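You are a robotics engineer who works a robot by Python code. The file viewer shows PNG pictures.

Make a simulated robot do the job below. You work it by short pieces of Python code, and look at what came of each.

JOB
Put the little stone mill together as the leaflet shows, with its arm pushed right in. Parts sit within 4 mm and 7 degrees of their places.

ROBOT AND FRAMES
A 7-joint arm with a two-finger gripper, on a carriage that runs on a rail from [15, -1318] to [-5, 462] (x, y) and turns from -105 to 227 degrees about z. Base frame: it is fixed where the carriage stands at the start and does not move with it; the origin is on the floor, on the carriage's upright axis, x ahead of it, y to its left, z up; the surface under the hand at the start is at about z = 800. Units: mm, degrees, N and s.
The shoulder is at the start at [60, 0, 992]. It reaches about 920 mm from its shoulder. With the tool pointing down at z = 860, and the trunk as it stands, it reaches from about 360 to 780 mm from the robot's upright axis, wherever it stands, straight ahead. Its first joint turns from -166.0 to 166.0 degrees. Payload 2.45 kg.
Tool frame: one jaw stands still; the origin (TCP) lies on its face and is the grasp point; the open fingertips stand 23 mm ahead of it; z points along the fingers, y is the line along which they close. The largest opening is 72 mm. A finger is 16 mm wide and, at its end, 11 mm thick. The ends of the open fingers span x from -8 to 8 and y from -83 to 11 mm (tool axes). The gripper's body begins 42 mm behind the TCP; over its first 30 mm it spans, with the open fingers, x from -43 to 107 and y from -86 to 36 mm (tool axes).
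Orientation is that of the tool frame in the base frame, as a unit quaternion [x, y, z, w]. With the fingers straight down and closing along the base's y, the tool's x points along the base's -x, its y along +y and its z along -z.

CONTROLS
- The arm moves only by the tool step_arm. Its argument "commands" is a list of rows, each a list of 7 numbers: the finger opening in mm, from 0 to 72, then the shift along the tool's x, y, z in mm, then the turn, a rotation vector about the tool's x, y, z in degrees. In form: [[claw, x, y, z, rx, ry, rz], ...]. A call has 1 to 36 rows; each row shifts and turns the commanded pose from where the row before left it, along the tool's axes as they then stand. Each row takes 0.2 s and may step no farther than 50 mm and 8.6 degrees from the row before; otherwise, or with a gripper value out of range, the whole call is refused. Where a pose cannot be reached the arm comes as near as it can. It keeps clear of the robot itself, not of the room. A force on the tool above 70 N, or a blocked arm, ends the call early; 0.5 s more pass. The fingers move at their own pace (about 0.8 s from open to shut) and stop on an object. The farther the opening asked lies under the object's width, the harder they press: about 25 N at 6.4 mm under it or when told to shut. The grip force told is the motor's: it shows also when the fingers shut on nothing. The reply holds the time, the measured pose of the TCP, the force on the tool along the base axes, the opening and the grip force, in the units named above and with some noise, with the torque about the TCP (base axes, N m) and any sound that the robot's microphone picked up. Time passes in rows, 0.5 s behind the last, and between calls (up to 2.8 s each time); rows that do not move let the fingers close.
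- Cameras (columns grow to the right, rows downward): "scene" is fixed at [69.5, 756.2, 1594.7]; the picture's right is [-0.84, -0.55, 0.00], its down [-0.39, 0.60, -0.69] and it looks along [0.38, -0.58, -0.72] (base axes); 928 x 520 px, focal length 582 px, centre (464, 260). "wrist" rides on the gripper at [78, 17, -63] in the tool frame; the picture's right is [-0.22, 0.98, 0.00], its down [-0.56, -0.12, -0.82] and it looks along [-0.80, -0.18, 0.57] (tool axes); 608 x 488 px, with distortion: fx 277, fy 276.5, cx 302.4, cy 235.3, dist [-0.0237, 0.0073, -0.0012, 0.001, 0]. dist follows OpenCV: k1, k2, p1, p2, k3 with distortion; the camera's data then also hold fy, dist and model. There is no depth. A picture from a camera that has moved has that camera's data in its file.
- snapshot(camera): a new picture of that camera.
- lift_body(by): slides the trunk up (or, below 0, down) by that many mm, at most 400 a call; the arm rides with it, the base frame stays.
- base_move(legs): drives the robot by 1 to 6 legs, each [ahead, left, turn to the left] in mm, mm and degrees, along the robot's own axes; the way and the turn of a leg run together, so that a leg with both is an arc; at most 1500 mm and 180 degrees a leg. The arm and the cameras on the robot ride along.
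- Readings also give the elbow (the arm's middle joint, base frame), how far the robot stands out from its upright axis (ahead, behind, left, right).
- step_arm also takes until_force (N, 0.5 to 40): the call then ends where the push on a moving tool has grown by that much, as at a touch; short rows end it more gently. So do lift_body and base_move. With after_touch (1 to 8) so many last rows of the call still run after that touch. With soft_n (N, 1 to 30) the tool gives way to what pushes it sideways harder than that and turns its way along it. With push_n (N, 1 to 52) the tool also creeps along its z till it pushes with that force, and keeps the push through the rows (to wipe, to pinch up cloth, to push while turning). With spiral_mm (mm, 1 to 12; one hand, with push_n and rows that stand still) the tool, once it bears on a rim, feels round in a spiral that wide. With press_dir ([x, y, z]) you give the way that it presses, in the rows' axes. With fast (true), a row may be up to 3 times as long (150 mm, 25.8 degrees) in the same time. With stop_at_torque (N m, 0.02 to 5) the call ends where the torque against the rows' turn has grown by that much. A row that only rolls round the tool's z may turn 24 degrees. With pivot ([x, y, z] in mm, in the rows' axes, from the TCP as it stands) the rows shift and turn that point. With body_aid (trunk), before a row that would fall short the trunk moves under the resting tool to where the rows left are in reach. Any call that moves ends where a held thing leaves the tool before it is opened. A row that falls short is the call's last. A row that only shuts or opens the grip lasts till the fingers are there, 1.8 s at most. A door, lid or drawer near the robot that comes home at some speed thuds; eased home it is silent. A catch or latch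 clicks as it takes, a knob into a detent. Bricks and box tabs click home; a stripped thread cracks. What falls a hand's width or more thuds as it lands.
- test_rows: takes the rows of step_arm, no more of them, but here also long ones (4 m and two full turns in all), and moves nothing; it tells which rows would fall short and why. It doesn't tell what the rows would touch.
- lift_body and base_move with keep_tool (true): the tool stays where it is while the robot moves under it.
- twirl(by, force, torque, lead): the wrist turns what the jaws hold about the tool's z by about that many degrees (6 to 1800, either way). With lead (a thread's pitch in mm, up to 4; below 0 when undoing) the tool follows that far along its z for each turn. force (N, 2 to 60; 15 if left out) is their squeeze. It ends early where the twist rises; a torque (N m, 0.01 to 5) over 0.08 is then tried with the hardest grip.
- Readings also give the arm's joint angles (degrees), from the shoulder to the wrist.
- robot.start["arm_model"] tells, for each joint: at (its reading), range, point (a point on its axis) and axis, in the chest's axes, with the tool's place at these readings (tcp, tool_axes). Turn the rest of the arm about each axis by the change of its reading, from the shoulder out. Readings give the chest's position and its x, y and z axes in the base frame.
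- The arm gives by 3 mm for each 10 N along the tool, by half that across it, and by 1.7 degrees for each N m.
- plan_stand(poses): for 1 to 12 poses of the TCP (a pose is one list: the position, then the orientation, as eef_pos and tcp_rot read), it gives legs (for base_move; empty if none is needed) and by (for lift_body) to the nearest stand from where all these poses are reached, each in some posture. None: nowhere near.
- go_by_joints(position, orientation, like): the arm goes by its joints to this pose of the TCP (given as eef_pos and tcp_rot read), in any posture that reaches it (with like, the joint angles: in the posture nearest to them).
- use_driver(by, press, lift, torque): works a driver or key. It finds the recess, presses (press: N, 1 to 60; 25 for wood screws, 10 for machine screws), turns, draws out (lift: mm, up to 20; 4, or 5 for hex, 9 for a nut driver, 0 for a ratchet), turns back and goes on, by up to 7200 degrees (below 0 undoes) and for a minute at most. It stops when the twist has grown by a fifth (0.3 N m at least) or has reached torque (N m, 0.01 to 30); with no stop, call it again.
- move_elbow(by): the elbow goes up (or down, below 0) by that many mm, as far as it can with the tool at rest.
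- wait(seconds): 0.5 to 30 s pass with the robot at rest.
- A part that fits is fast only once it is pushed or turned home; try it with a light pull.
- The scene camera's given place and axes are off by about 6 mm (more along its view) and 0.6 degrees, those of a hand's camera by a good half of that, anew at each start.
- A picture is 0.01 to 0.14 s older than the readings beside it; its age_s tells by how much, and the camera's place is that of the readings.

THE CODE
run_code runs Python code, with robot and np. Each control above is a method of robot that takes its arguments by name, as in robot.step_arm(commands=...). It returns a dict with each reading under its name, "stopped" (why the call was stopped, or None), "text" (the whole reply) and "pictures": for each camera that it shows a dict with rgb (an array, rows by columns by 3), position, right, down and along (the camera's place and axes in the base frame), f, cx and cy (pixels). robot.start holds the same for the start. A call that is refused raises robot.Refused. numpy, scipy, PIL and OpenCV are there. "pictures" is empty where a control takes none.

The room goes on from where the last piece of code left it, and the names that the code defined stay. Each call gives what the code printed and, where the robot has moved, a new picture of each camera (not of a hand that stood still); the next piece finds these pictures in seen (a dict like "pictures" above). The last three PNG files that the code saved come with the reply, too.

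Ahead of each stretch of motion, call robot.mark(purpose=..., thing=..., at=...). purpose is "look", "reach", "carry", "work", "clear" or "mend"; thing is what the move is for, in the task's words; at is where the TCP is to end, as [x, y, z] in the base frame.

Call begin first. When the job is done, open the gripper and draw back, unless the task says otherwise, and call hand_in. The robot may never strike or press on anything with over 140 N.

Request:
begin()

```text
The code runs in /workdir/runs/start0.
time: 0.0
eef_pos: [467.0, -54.3, 1150.9]
tcp_rot: [0.0, 1.0, 0.0, -0.001]
contact_force: [0.8, -0.2, 0.9]
moment: [0.03, -0.01, -0.03]
opening: 71.8
finger_force: 0.1
joint angles: [2.2, 7.3, -6.1, 99.6, -24.6, 87.0, -33.9]
elbow: [145.0, -9.7, 1389.7]
trunk travel left (down, up): [-475.0, 115.0]
robot x, y, heading: [0.1, 0.8, -0.4]
stands out: [530.0, 228.0, 673.0, 1529.0]
chest position: [0.4, -0.2, 992.3]
chest axes: [[1.0, 0.0, 0.0], [0.0, 1.0, 0.0], [0.0, 0.0, 1.0]]
at 0 s; pictures: scene, wrist
```

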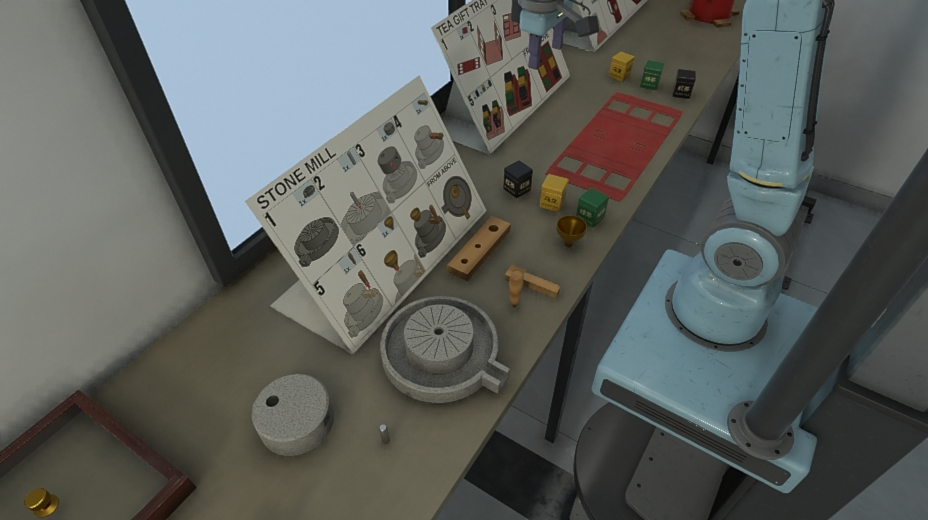

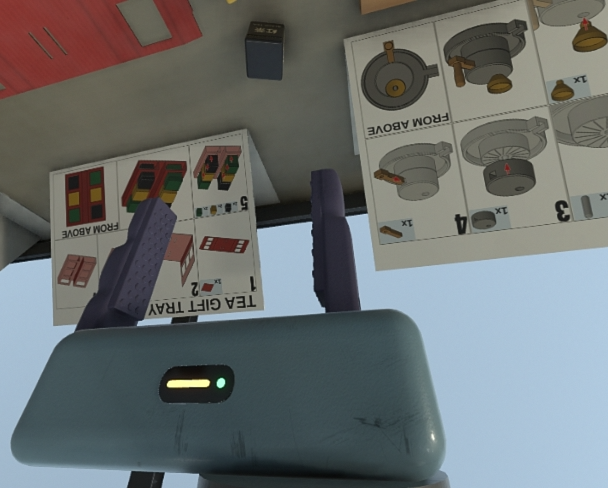

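```python
from PIL import Image
import cv2
print({k:v for k,v in robot.start.items() if k not in('pictures',)})
P=robot.start['pictures']
for c in P: print(c,{k:v for k,v in P[c].items() if k!='rgb'})
def crop(p,box,s,name):
    im=Image.fromarray(p['rgb'] if isinstance(p,dict) else p).crop(box)
    im=im.resize((int(im.width*s),int(im.height*s)),Image.BICUBIC); im.save(name)
crop(P['scene'],(235,65,505,365),4,'a.png')
crop(P['scene'],(235,190,625,480),3.5,'b.png')
im=Image.fromarray(P['wrist']['rgb']).crop((330,0,608,280)).rotate(180); im.resize((im.width*4,im.height*4),Image.BICUBIC).save('c.png')
```

```text
{'stopped': None, 'text': 'time: 0.0\neef_pos: [467.0, -54.3, 1150.9]\ntcp_rot: [0.0, 1.0, 0.0, -0.001]\ncontact_force: [0.8, -0.2, 0.9]\nmoment: [0.03, -0.01, -0.03]\nopening: 71.8\nfinger_force: 0.1\njoint angles: [2.2, 7.3, -6.1, 99.6, -24.6, 87.0, -33.9]\nelbow: [145.0, -9.7, 1389.7]\ntrunk travel left (down, up): [-475.0, 115.0]\nrobot x, y, heading: [0.1, 0.8, -0.4]\nstands out: [530.0, 228.0, 673.0, 1529.0]\nchest position: [0.4, -0.2, 992.3]\nchest axes: [[1.0, 0.0, 0.0], [0.0, 1.0, 0.0], [0.0, 0.0, 1.0]]', 'time': 0.0, 'eef_pos': [467.0, -54.3, 1150.9], 'tcp_rot': [0.0, 1.0, 0.0, -0.001], 'contact_force': [0.8, -0.2, 0.9], 'moment': [0.03, -0.01, -0.03], 'opening': 71.8, 'finger_force': 0.1, 'joint angles': [2.2, 7.3, -6.1, 99.6, -24.6, 87.0, -33.9], 'elbow': [145.0, -9.7, 1389.7], 'trunk travel left (down, up)': [-475.0, 115.0], 'robot x, y, heading': [0.1, 0.8, -0.4], 'stands out': [530.0, 228.0, 673.0, 1529.0], 'chest position': [0.4, -0.2, 992.3], 'chest axes': [[1.0, 0.0, 0.0], [0.0, 1.0, 0.0], [0.0, 0.0, 1.0]], 'arm_model': {'at': [2.24, 7.34, -6.07, 99.56, -24.57, 86.96, -33.86], 'range': [[-164.0, 164.0], [-84.0, 118.0], [-147.0, 147.0], [2.0, 147.0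], [-164.0, 164.0], [-164.0, 164.0], [-172.0, 172.0]], 'point': [[60.0, 0.0, -168.4], [60.0, 0.0, 0.0], [75.5, -0.6, 120.8], [149.4, -7.5, 397.7], [258.6, -23.3, 404.2], [467.2, -54.5, 340.3], [467.2, -54.5, 270.3]], 'axis': [[0.0, 0.0, -1.0], [0.0391, 0.9992, 0.0], [0.1277, -0.005, 0.9918], [0.1436, 0.9895, -0.0135], [0.9465, -0.1414, -0.2899], [0.4826, 0.719, -0.5002], [-0.0001, 0.0, -1.0]], 'slides': [False, False, False, False, False, False, False], 'tcp': [467.2, -54.5, 158.7], 'tool_axes': [[-1.0, 0.0001, 0.0001], [0.0001, 1.0, 0.0], [-0.0001, 0.0, -1.0]]}}
scene {'position': array([  69.5,  756.2, 1594.7]), 'right': array([-0.8379, -0.5458,  0.    ]), 'down': array([-0.3935,  0.6041, -0.693 ]), 'along': array([ 0.3782, -0.5807, -0.721 ]), 'f': 581.7, 'cx': 464.0, 'cy': 260.0, 'age_s': 0.112}
wrist {'position': array([ 389.8,  -36.5, 1215.5]), 'right': array([2.177e-01, 9.760e-01, 7.000e-04]), 'down': array([ 0.5589, -0.1253,  0.8196]), 'along': array([ 0.8001, -0.1781, -0.5729]), 'f': 277.0, 'cx': 302.4, 'cy': 235.3, 'fy': 276.5, 'dist': array([-0.0237,  0.0073, -0.0012,  0.001 ,  0.    ]), 'model': 'radial', 'age_s': 0.104}
at 0 s; pictures: a.png, b.png, c.png
```

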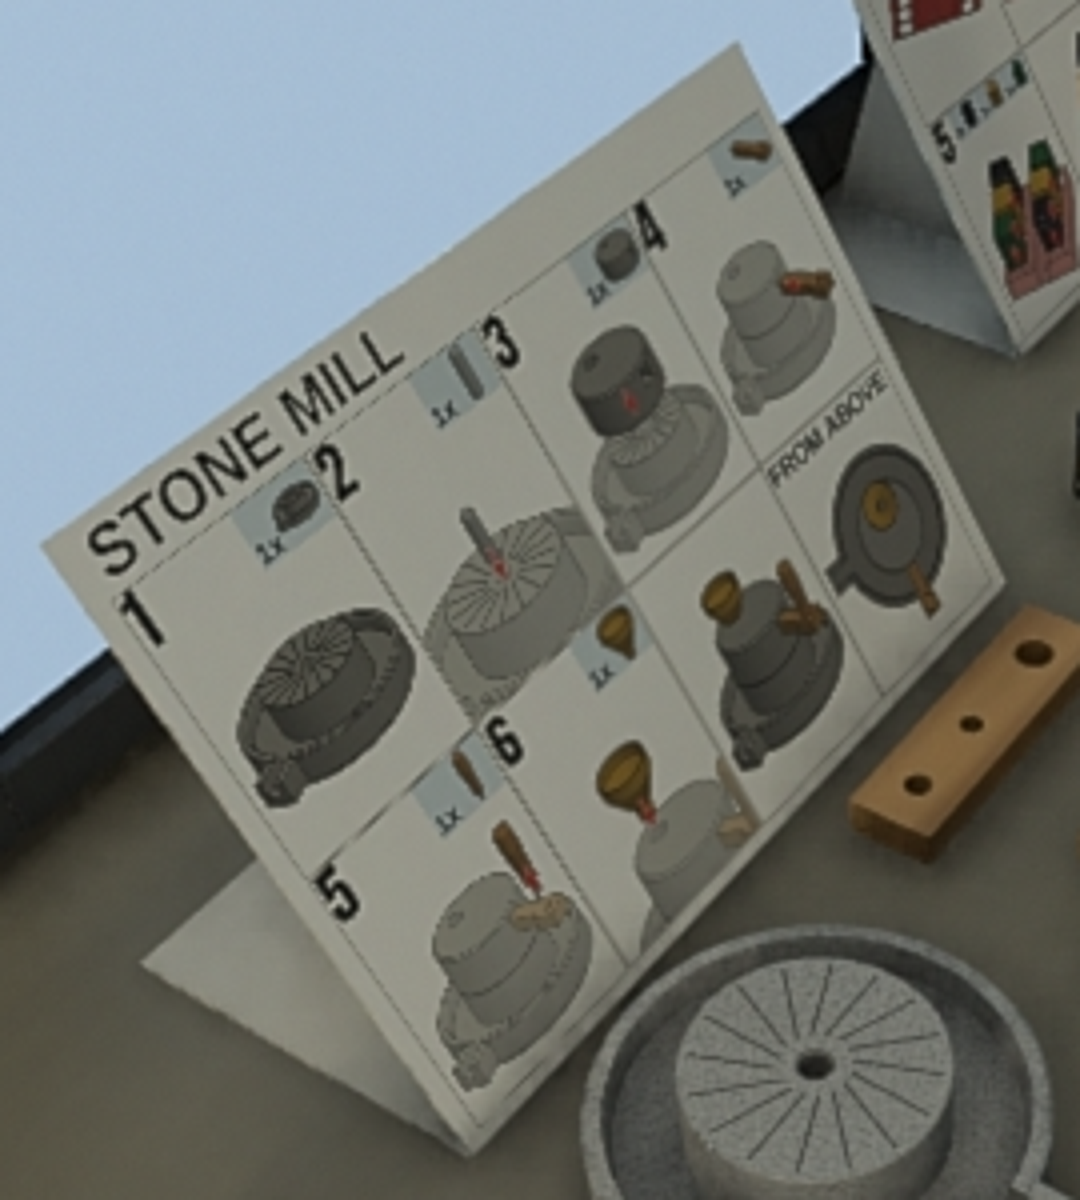

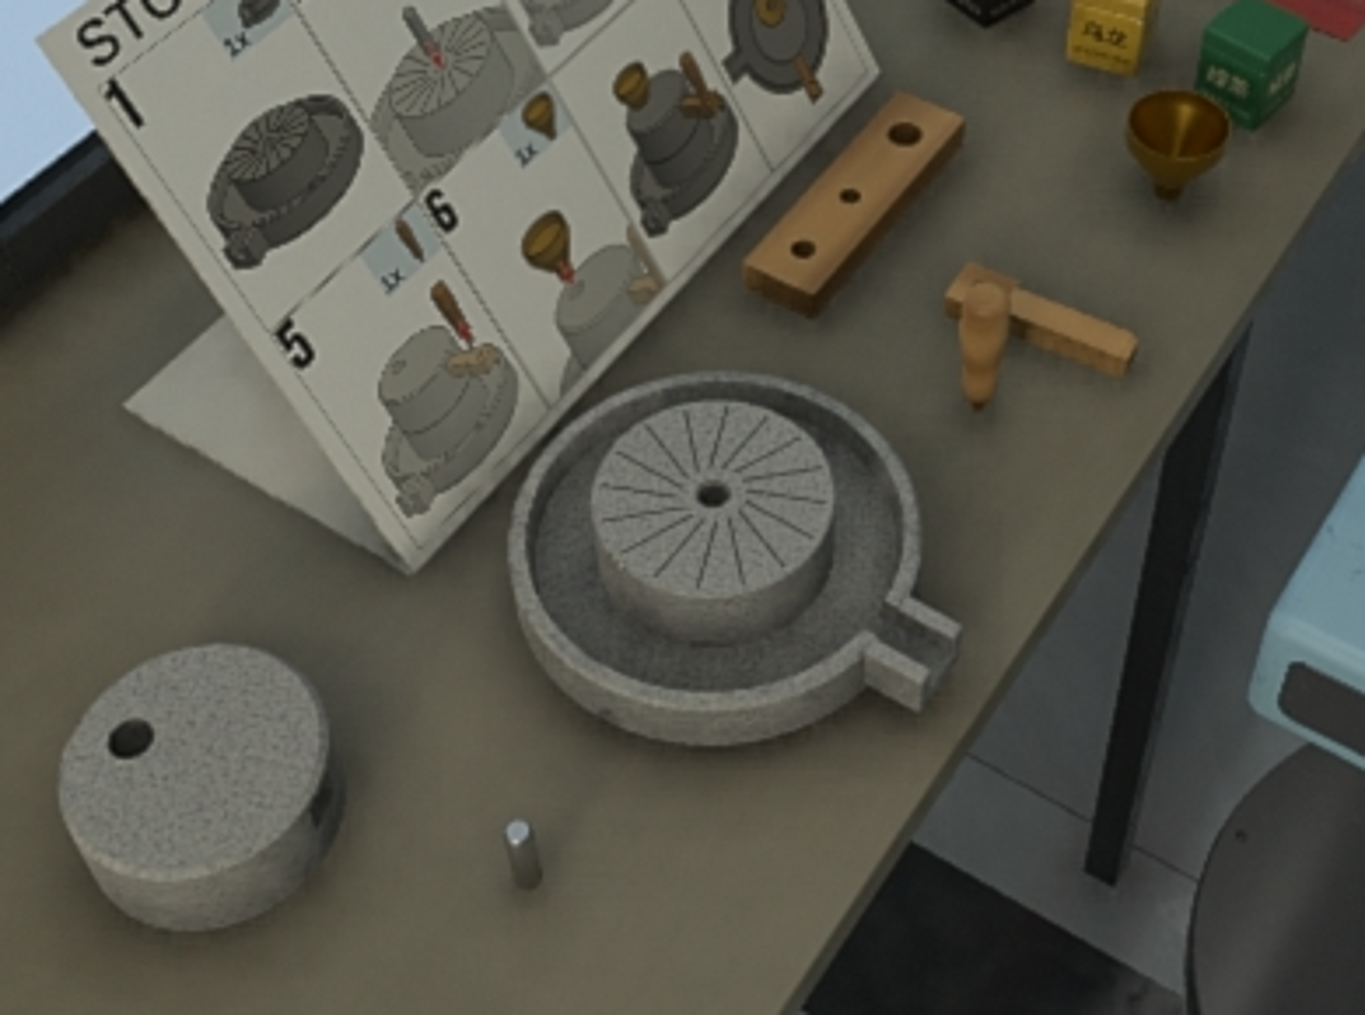

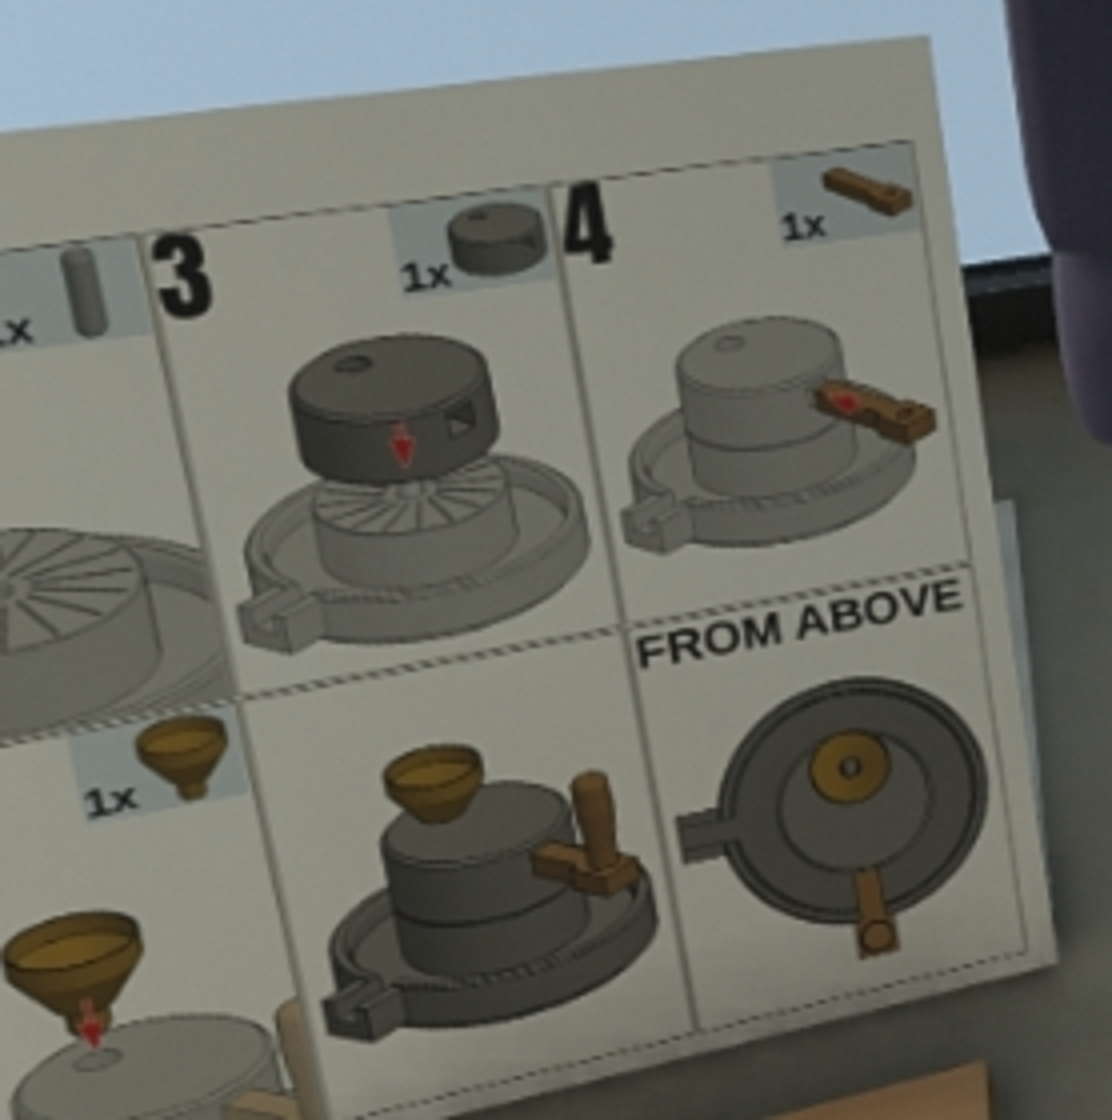

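```python
from scipy.spatial.transform import Rotation as Ro, Slerp
def ray(p,u,v):
    if 'dist' in p:
        K=np.array([[p['f'],0,p['cx']],[0,p['fy'],p['cy']],[0,0,1]])
        x,y=cv2.undistortPoints(np.array([[[u,v]]],float),K,np.array(p['dist']))[0,0]
    else: x,y=(u-p['cx'])/p['f'],(v-p['cy'])/p['f']
    d=np.array(p['along'])+x*np.array(p['right'])+y*np.array(p['down'])
    return np.array(p['position'],float),d/np.linalg.norm(d)
def onz(p,u,v,z):
    o,d=ray(p,u,v); return o+d*(z-o[2])/d[2]
def proj(p,X):
    X=np.atleast_2d(X)-np.array(p['position'])
    c=np.stack([X@p['right'],X@p['down'],X@p['along']],1)
    x,y=c[:,0]/c[:,2],c[:,1]/c[:,2]
    if 'dist' in p:
        k1,k2,p1,p2,k3=p['dist']; r2=x*x+y*y; k=1+k1*r2+k2*r2*r2
        x,y=x*k+2*p1*x*y+p2*(r2+2*x*x),y*k+p1*(r2+2*y*y)+2*p2*x*y
    return np.stack([p['cx']+p['f']*x,p['cy']+p.get('fy',p['f'])*y],1)
def avg(cam,n=8):
    ps=[robot.snapshot(camera=cam)['pictures'][cam] for i in range(n)]
    p=dict(ps[-1]); p['rgb']=np.clip(np.mean([q['rgb'].astype(float) for q in ps],0)+.5,0,255).astype(np.uint8)
    for k in('position','right','down','along'): p[k]=np.mean([q[k] for q in ps],0)
    return p
from PIL import ImageDraw
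def gcrop(p,box,s,name,gain=1.0,step=10,pts=None):
    a=p['rgb'] if isinstance(p,dict) else p
    im=Image.fromarray(np.clip(a*float(gain),0,255).astype(np.uint8)).crop(box)
    im=im.resize((int(im.width*s),int(im.height*s)),Image.BICUBIC); d=ImageDraw.Draw(im)
    for u in range(-(-box[0]//step)*step,box[2],step):
        x=(u-box[0]+.5)*s; d.line([x,0,x,8],fill='yellow'); d.text((x+2,8),str(u),fill='yellow')
    for v in range(-(-box[1]//step)*step,box[3],step):
        y=(v-box[1]+.5)*s; d.line([0,y,8,y],fill='yellow'); d.text((10,y-5),str(v),fill='yellow')
    if pts is not None:
        for u,v in pts:
            x,y=(u-box[0]+.5)*s,(v-box[1]+.5)*s; d.ellipse([x-1,y-1,x+1,y+1],fill='red')
    im.save(name)
S0=avg('scene',12); W0=avg('wrist',8)
gcrop(S0,(240,360,410,470),8,'a.png',1.4)
gcrop(S0,(435,200,605,320),8,'b.png',1.4)
gcrop(S0,(370,285,520,410),8,'c.png',1.4)
np.set_printoptions(precision=2,suppress=True)
for n,(u,v,z) in dict(pin=(385.5,441,800),handle=(514.5,305,800),funnel=(568.5,245,800),base=(438.5,331,845),stoneL=(252,412,845),stoneR=(329,402,845),arm1=(508,274,815),arm2=(558,291,815),rack=(478,246,815)).items(): print(n,onz(S0,u,v,z))
```

```text
pin [382.44 485.48 800.  ]
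handle [351.65 159.77 800.  ]
funnel [338.29 -28.55 800.  ]
base [410.95 306.67 845.  ]
stoneL [552.15 570.1  845.  ]
stoneR [470.89 498.01 845.  ]
arm1 [392.24 114.15 815.  ]
arm2 [297.7  101.21 815.  ]
rack [476.34  82.71 815.  ]
at 0 s; pictures: a.png, b.png, c.png
```

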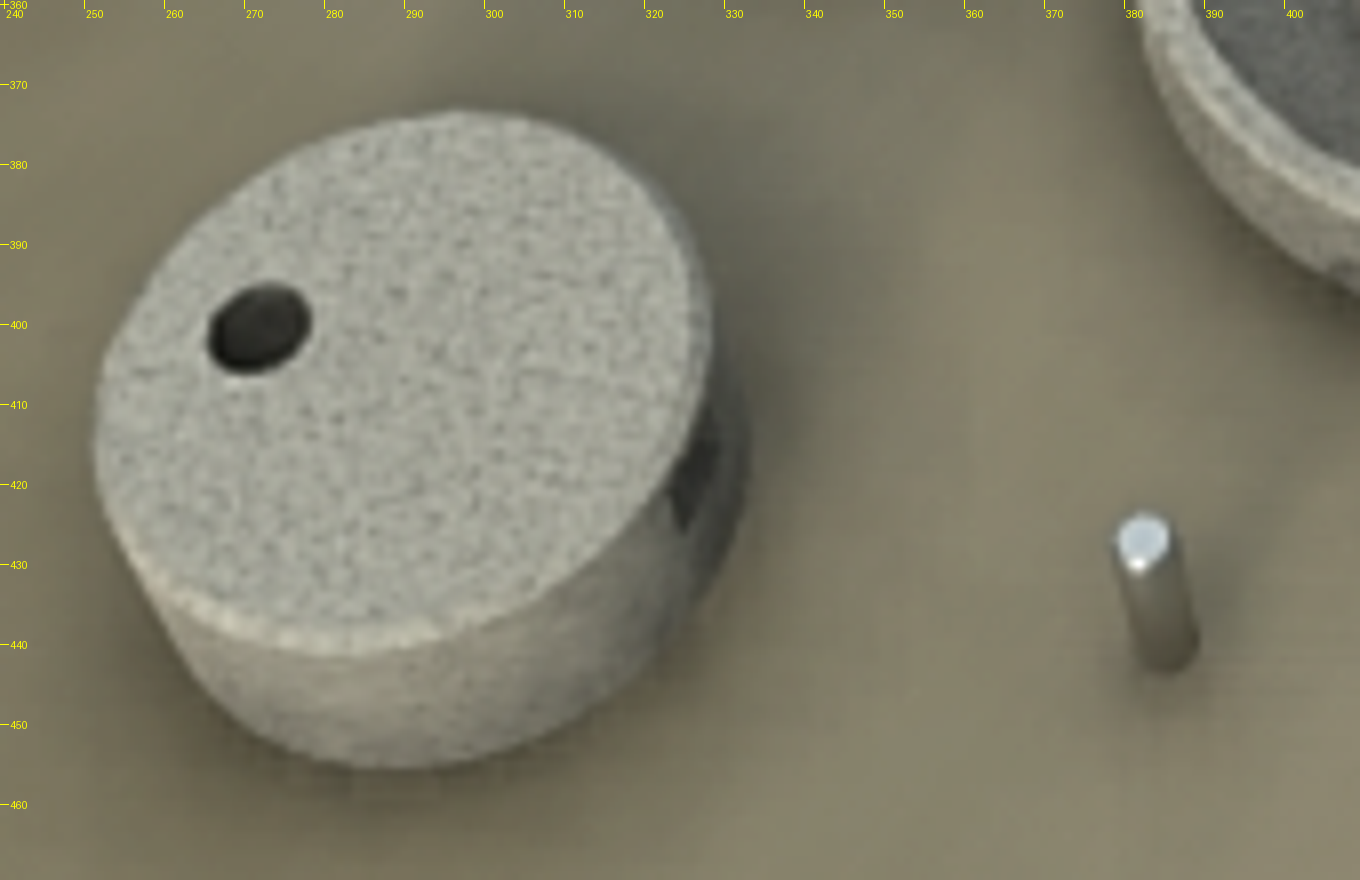

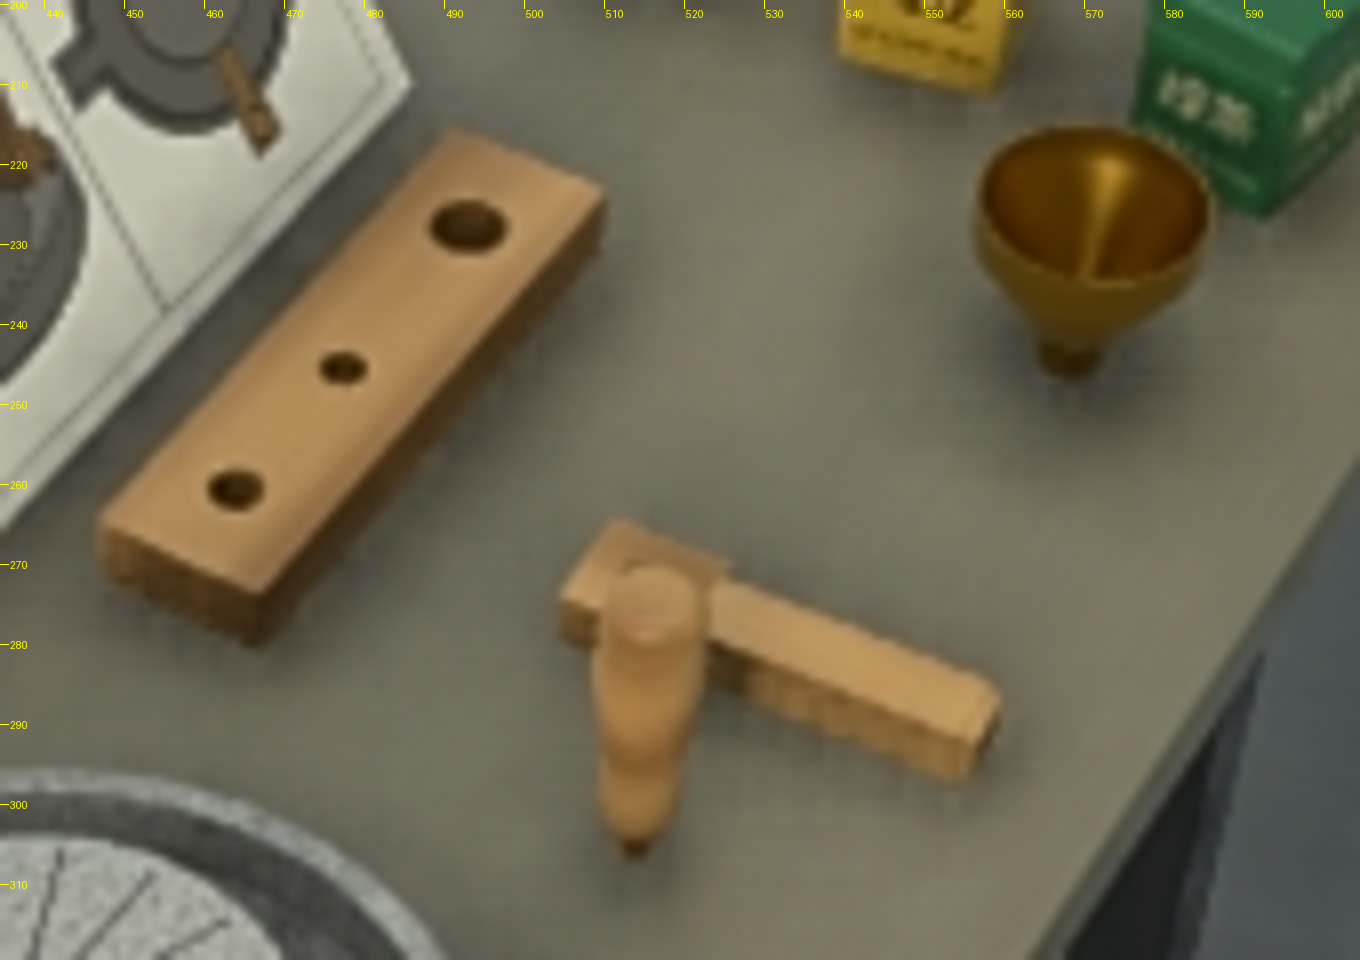

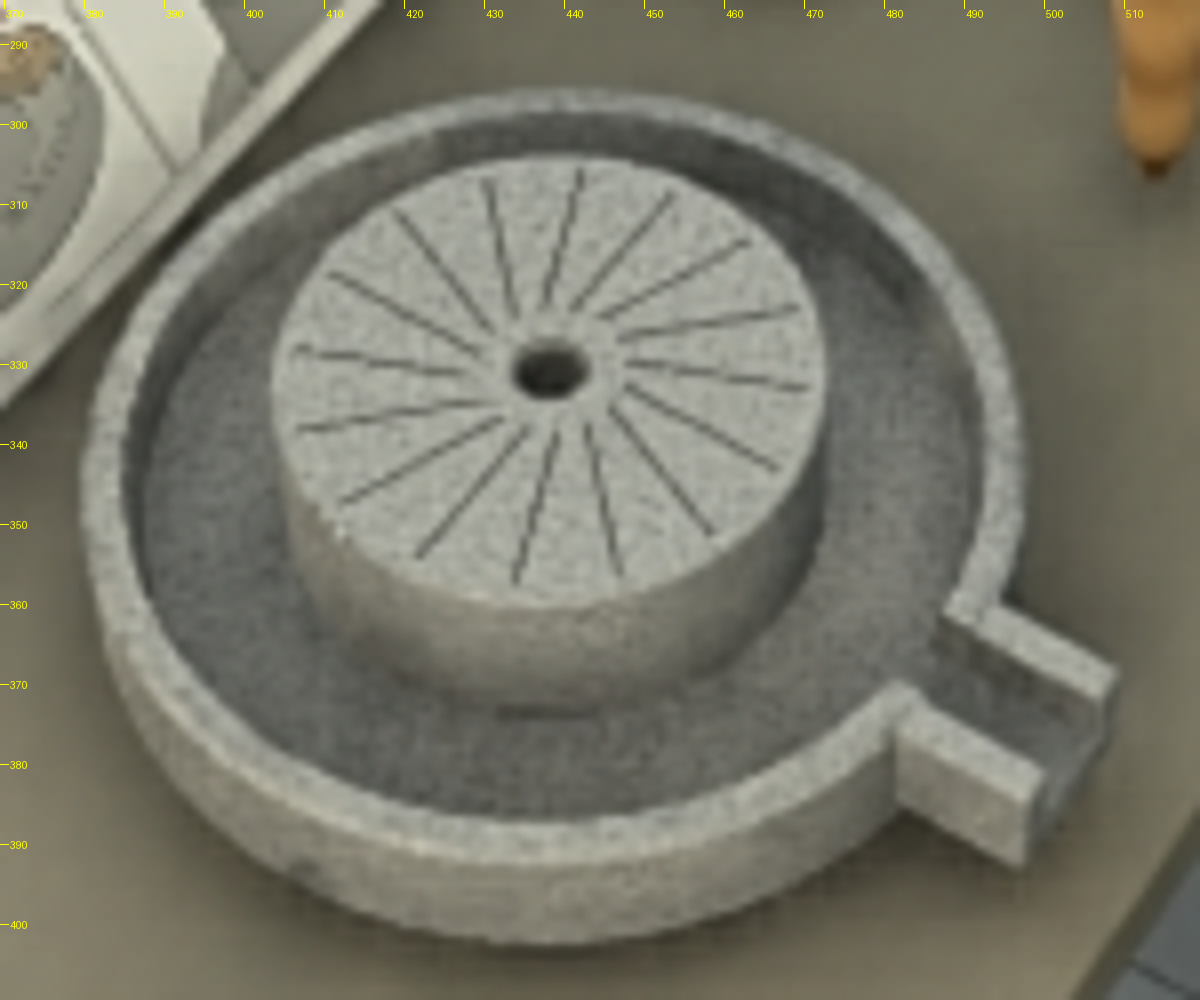

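```python
from scipy.optimize import least_squares
def cpx(box,s,pts): return [((x/s)-.5+box[0],(y/s)-.5+box[1]) for x,y in pts]
def fitc(p,uv,z):
    X=np.array([onz(p,u,v,z)[:2] for u,v in uv])
    r=least_squares(lambda q:np.linalg.norm(X-q[:2],axis=1)-q[2],[*X.mean(0),10])
    return r.x,np.std(r.fun)
bA=(240,360);bB=(435,200);bC=(370,285)
bot=cpx(bA,8,[(200,683),(250,730),(320,760),(400,769),(480,759),(560,728),(640,672),(705,595),(742,510)])
print('stone bottom',fitc(S0,bot,800))
top=cpx(bA,8,[(94,440),(125,555),(200,625),(340,657),(480,628),(590,562),(680,450),(713,320),(680,210),(590,135),(470,110),(330,138),(200,218),(120,325)])
for z in(840,845,850,855): print(z,'stone top',fitc(S0,top,z))
hole=cpx(bA,8,[(207,335),(220,365),(250,375),(290,360),(312,322),(300,293),(272,283),(230,300)])
print('hole',fitc(S0,hole,850))
lt=cpx(bC,8,[(272,390),(300,490),(400,575),(545,607),(690,570),(790,480),(826,375),(790,265),(690,185),(550,154),(410,187),(310,275)])
for z in(840,845,850,855): print(z,'lower top',fitc(S0,lt,z))
bb=cpx(bC,8,[(150,745),(240,845),(380,920),(550,946),(720,915),(850,845)])
print('base bottom',fitc(S0,bb,800))
rim=cpx(bC,8,[(80,500),(130,690),(300,820),(540,866),(760,820),(1022,480),(980,320),(850,180),(560,88),(300,155),(140,310)])
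for z in (820,825,830):print(z,'rim',fitc(S0,rim,z))
h=cpx(bC,8,[(511,370),(525,392),(550,400),(577,390),(589,368),(577,345),(550,336),(523,346)])
print('pin hole',fitc(S0,h,848))
for n,pt in dict(a=(895,718),b=(1030,800),c=(1117,670),d=(990,595)).items(): print(n,onz(S0,*cpx(bC,8,[pt])[0],826))
for n,(pt,z) in dict(a=((560,598),814),b=((618,517),814),c=((735,565),814),d=((945,740),816),e=((985,678),816),f=((710,640),816),g=((735,578),816),h=((960,783),800),i=((563,640),800)).items(): print('arm',n,onz(S0,*cpx(bB,8,[pt])[0],z))
for n,(u,v) in dict(l1=(352,354),l2=(486,210),e1=(432,519),e2=(593,277),e3=(680,145)).items(): print(n,onz(S0,u,v,800))
def tri(obs):
    A=np.zeros((3,3));b=np.zeros(3)
    for p,u,v in obs:
        o,d=ray(p,u,v);M=np.eye(3)-np.outer(d,d);A+=M;b+=M@o
    X=np.linalg.solve(A,b)
    return X,[np.round(proj(p,X)[0]-[u,v],1) for p,u,v in obs]
print(tri([(S0,486,210),(W0,343.5,38.5)]),tri([(S0,419,75),(W0,375,270.5)]))
gcrop(W0,(60,150,380,340),4,'a.png',1.8)
```

```text
stone bottom (array([513.98, 533.25,  54.21]), np.float64(0.08540632339327675))
840 stone top (array([516.38, 531.73,  55.11]), np.float64(0.271463017316061))
845 stone top (array([513.42, 533.21,  54.75]), np.float64(0.2696645343604745))
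850 stone top (array([510.46, 534.7 ,  54.38]), np.float64(0.26786605140490716))
855 stone top (array([507.5 , 536.19,  54.02]), np.float64(0.2660675684493026))
hole (array([538.53, 542.87,   9.21]), np.float64(0.11890822372762791))
840 lower top (array([414.  , 303.93,  55.96]), np.float64(0.41362406179362976))
845 lower top (array([411.72, 306.93,  55.59]), np.float64(0.4108837407270214))
850 lower top (array([409.44, 309.92,  55.22]), np.float64(0.4081434196604246))
855 lower top (array([407.15, 312.92,  54.85]), np.float64(0.40540309859380974))
base bottom (array([405.45, 315.88,  91.93]), np.float64(0.11100633604474223))
820 rim (array([411.13, 309.11,  95.92]), np.float64(1.0950620775523592))
825 rim (array([408.92, 312.  ,  95.3 ]), np.float64(1.0879944250575129))
830 rim (array([406.72, 314.88,  94.68]), np.float64(1.0809267725626654))
pin hole (array([410.51, 307.82,   7.79]), np.float64(0.09007581197752101))
a [316.93 327.19 826.  ]
b [285.83 328.63 826.  ]
c [286.53 294.4  826.  ]
d [316.19 292.98 826.  ]
arm a [397.68 117.34 814.  ]
arm b [399.27  88.1  814.  ]
arm c [369.3   86.63 814.  ]
arm d [304.3  109.31 816.  ]
arm e [305.15  88.12 816.  ]
arm f [362.12 111.63 816.  ]
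arm g [366.58  91.9  816.  ]
arm h [300.54 105.51 800.  ]
arm i [396.39 116.79 800.  ]
l1 [523.57 395.58 800.  ]
l2 [526.46 -28.69 800.  ]
e1 [261.77 538.76 800.  ]
e2 [263.43  22.79 800.  ]
e3 [ 266.62 -472.32  800.  ]
(array([530.06, -18.42, 811.97]), [array([-3.9, -2.3]), array([-2.3, -8.4])]) (array([ 671.52,  -16.61, 1069.21]), [array([-0.5, -2.2]), array([ 0.4, -3.6])])
at 0 s; pictures: a.png
```

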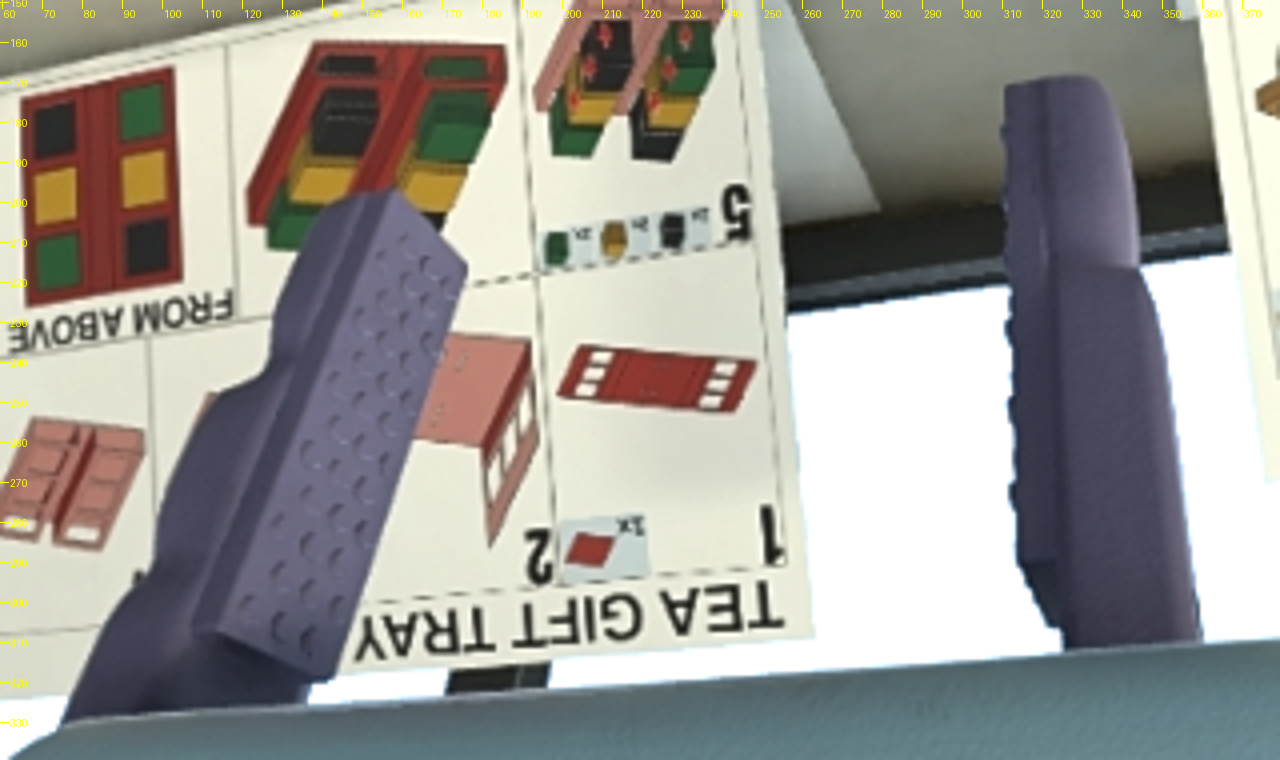

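```python
def Rdown(yaw=0): return Ro.from_euler('z',yaw,degrees=True)*Ro.from_quat([0,1,0,0])
poses=[[382,491,835,*Rdown(0).as_quat()],[548,545,850,*Rdown(106).as_quat()],[548,545,850,*Rdown(-74).as_quat()],[410,345,930,*Rdown(0).as_quat()],[380,115,826,*Rdown(0).as_quat()],[352,172,875,*Rdown(0).as_quat()],[338,0,860,*Rdown(0).as_quat()],[410,200,900,*Rdown(-90).as_quat()]]
print(robot.plan_stand(poses=poses))
for y in (200,330,420):
    print(y,robot.plan_stand(poses=[[p[0]+y*.011,p[1]-y]+p[2:] for p in poses]))
```

```text
{'stopped': None, 'text': 'legs: [[-2.5, 229.9, 0.0]]\nby: 0.0', 'legs': [[-2.5, 229.9, 0.0]], 'by': 0.0, 'pictures': {}}
200 {'stopped': None, 'text': 'legs: [[-0.7, 66.7, 0.0]]\nby: 0.0', 'legs': [[-0.7, 66.7, 0.0]], 'by': 0.0, 'pictures': {}}
330 {'stopped': None, 'text': 'legs: []\nby: 0.0', 'legs': [], 'by': 0.0, 'pictures': {}}
420 {'stopped': None, 'text': 'legs: []\nby: 0.0', 'legs': [], 'by': 0.0, 'pictures': {}}
at 0 s; pictures: scene, wrist
```

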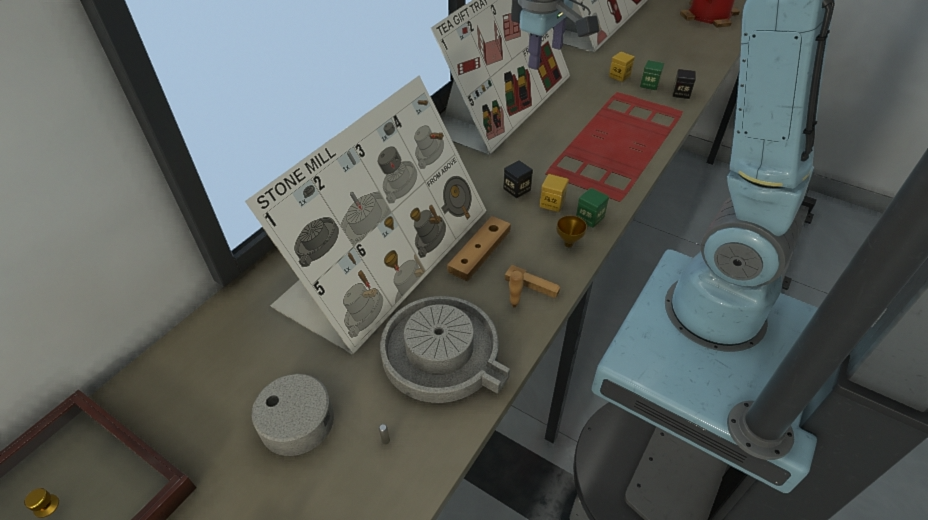

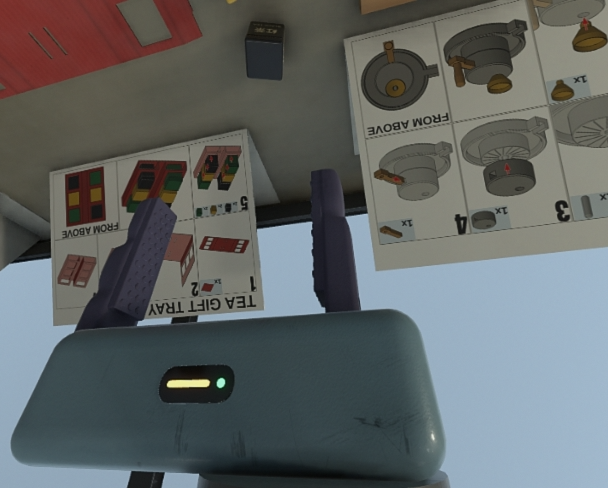

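```python
robot.mark(purpose='reach',thing='pin of the stone mill',at=[463,276,1151])
r=robot.base_move(legs=[[-3.7,330,0]]); print(r['text'])
s=robot.snapshot(camera='wrist'); print({k:v for k,v in s.items() if k!='pictures'})
W1=avg('wrist',8); S1=avg('scene',6)
im=Image.fromarray(np.clip(W1['rgb']*1.5,0,255).astype(np.uint8)).crop((60,0,560,340)).rotate(180); im.resize((im.width*3,im.height*3),Image.BICUBIC).save('c.png')
```

```text
time: 2.4
eef_pos: [463.9, 272.1, 1151.3]
tcp_rot: [-0.003, 1.0, 0.0, 0.0]
contact_force: [0.2, 0.2, 0.4]
moment: [0.02, 0.01, 0.03]
opening: 71.8
finger_force: 0.0
joint angles: [2.2, 7.3, -6.1, 99.6, -24.6, 87.0, -33.9]
elbow: [147.9, 320.7, 1388.3]
trunk travel left (down, up): [-475.0, 115.0]
robot x, y, heading: [-2.1, 323.1, 0.2]
stands out: [530.0, 228.0, 347.0, 1854.0]
chest position: [-2.9, 324.6, 991.4]
chest axes: [[1.0, 0.0056, 0.0], [-0.0056, 1.0, -0.0001], [0.0, 0.0001, 1.0]]
{'stopped': None, 'text': 'taken', 'taken': ''}
at 2 s; pictures: scene, wrist, c.png
```

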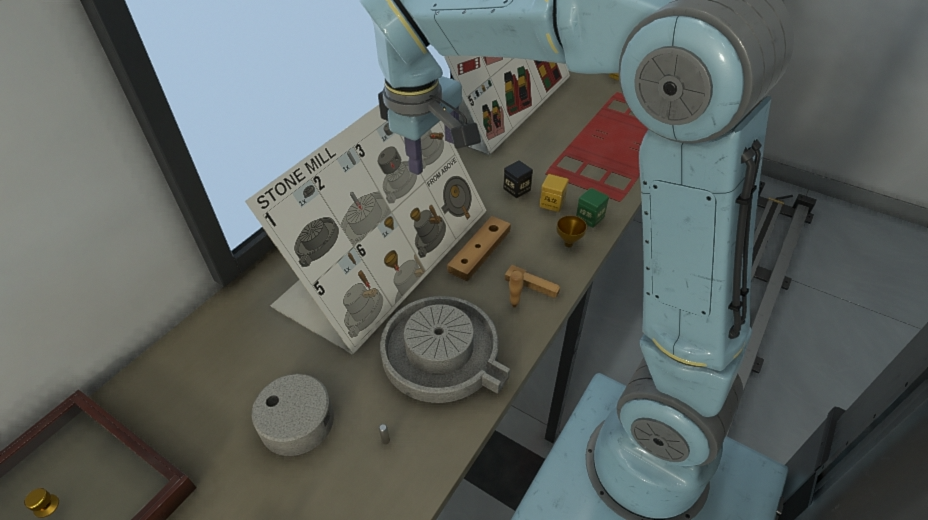

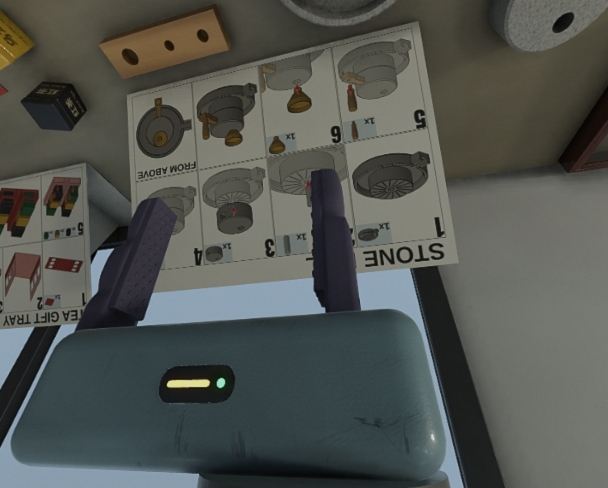

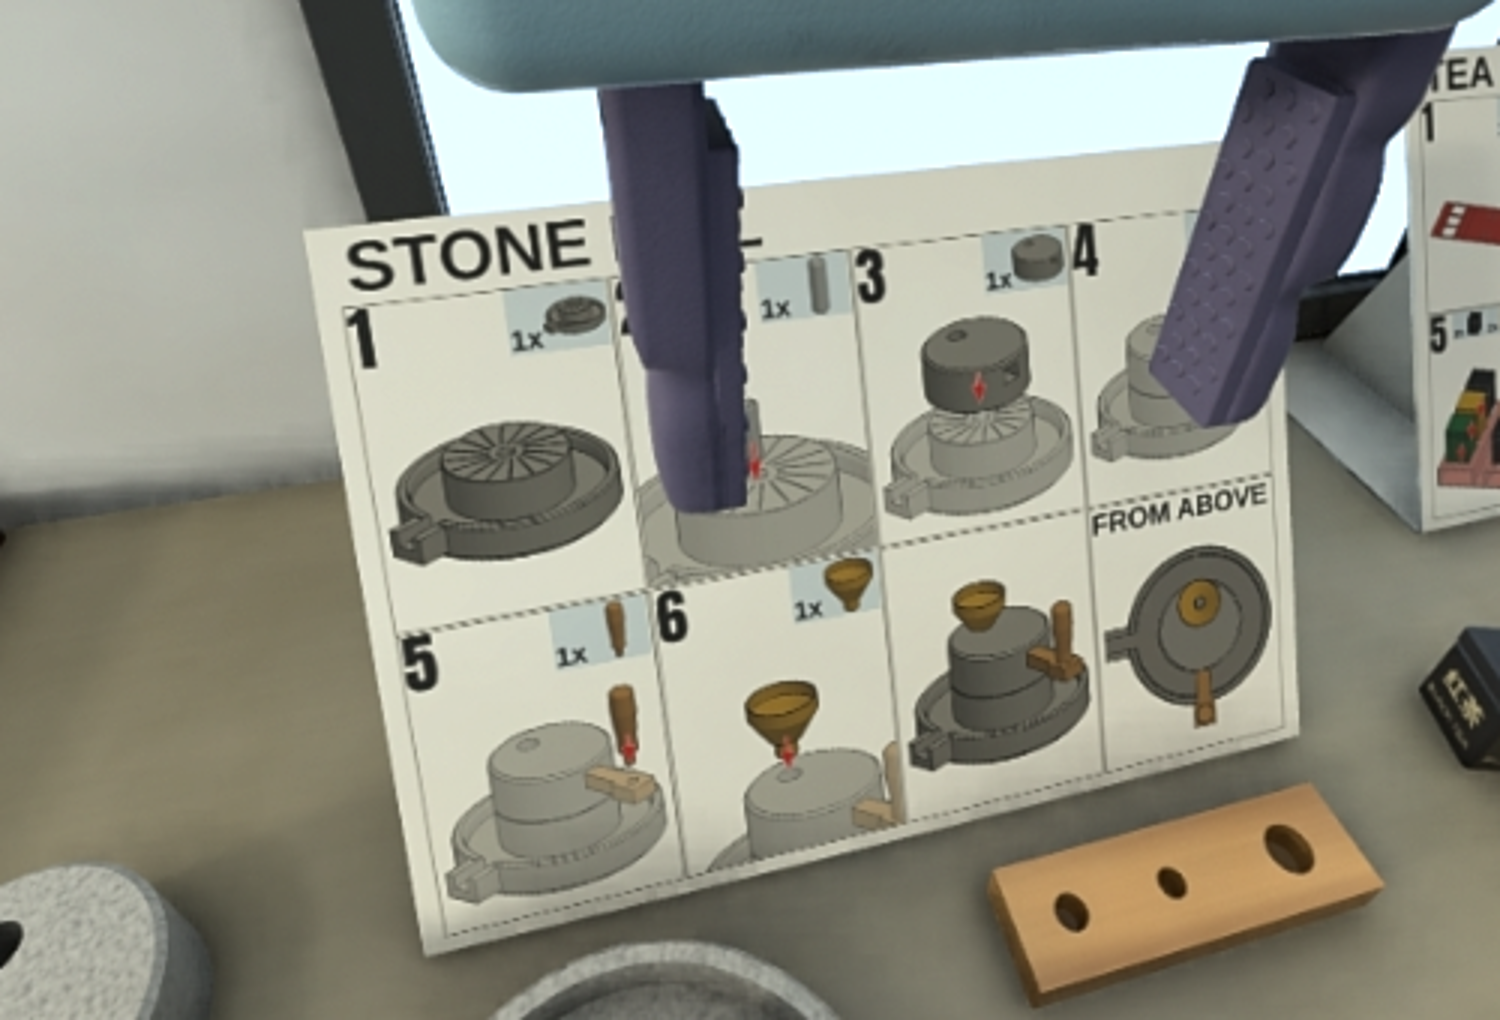

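```python
ps=[robot.snapshot(camera='wrist')['pictures']['wrist'] for i in range(6)]
print(np.array([np.r_[p['position'],p['along']*100] for p in ps]))
last=r
def pose(r=None):
    r=r or last
    return np.array(r['eef_pos'],float),Ro.from_quat(r['tcp_rot'])
from scipy.ndimage import gaussian_filter1d
def mkrows(wps,claw,v=150,w=40,blend=15,start=None,hold=0):
    # wps: list of (pos,Rot); smooth, eased path
    p0,R0=start or pose()
    Ps=[p0]+[np.array(a,float) for a,b in wps]; Rs=[R0]+[b for a,b in wps]
    T=[0]
    for i in range(len(wps)):
        T.append(T[-1]+max(np.linalg.norm(Ps[i+1]-Ps[i])/v,np.degrees((Rs[i].inv()*Rs[i+1]).magnitude())/w,1e-3))
    T=np.array(T); N=600; t=np.linspace(0,T[-1],N)
    X=np.stack([np.interp(t,T,[p[k] for p in Ps]) for k in range(3)],1)
    if len(wps)>1 and blend>0:
        sg=min(blend/v/T[-1]*N,N/6)
        Xe=np.vstack([2*X[0]-X[:0:-1],X,2*X[-1]-X[-2::-1]])
        X=gaussian_filter1d(Xe,sg,axis=0)[N-1:2*N-1]
    sl=Slerp(T,Ro.concatenate(Rs))
    n=int(np.ceil(T[-1]/.2))
    wt=np.ones(n) if n<2 else np.r_[.35,.7,np.ones(n-2),.7,.3]
    s=np.cumsum(wt)/wt.sum()*T[-1]; s[-1]=T[-1]
    rows=[];p,R=p0,R0
    for i,si in enumerate(s):
        q=np.array([np.interp(si,t,X[:,k]) for k in range(3)]);Q=sl(min(si,T[-1]))
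        c=claw(si/T[-1]) if callable(claw) else claw
        rows.append([float(c),*map(float,R.inv().apply(q-p)),*map(float,(R.inv()*Q).as_rotvec(degrees=True))]);p,R=q,Q
    rows+= [[rows[-1][0],0,0,0,0,0,0]]*hold
    return rows
def show(r):
    p,R=pose(r)
    print('pos',p,'ypr',(R*Rdown().inv()).as_euler('ZYX',degrees=True),'F',r['contact_force'],'M',r['moment'],'open',r['opening'],'grip',r['finger_force'],'stop',r['stopped'])
    print('  joints',r['joint angles'],[l for l in r['text'].split('\n') if l.split(':')[0] not in('time','eef_pos','tcp_rot','contact_force','moment','opening','finger_force','joint angles','elbow','trunk travel left (down, up)','robot x, y, heading','stands out','chest position','chest axes')])
def step(rows,**k):
    global last
    last=robot.step_arm(commands=rows,**k); show(last); return last
rows=mkrows([([385,500,930],Rdown(0))],36,v=200,hold=2)
print(len(rows),robot.test_rows(commands=rows)['text'])
robot.mark(purpose='reach',thing='pin',at=[383,492,842])
step(rows)
W2=avg('wrist',8); S2=avg('scene',4); r2=last
gcrop(W2,(150,0,480,260),4,'a.png',1.5,20)
```

```text
[[ 385.1   291.   1214.6    80.08  -17.44  -57.3 ]
 [ 385.1   291.   1214.6    80.08  -17.44  -57.3 ]
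 [ 385.1   291.   1214.6    80.08  -17.44  -57.3 ]
 [ 385.1   291.   1214.6    80.08  -17.44  -57.3 ]
 [ 385.1   291.   1214.6    80.08  -17.44  -57.3 ]
 [ 385.1   291.   1214.6    80.08  -17.44  -57.3 ]]
13 every row is in reach
pos [384.5 503.5 930.4] ypr [-0.23 -0.   -0.11] F [-0.6, 0.1, -0.3] M [0.0, -0.01, -0.02] open 35.8 grip 0.1 stop None
  joints [-23.5, 18.8, 5.4, 128.8, -13.0, 37.8, 22.2] ['mean force: [-0.13, -0.42, -0.24]', "joints allow a turn about the tool's z of: [300.0, -240.0]"]
at 5 s; pictures: scene, wrist, a.png
```

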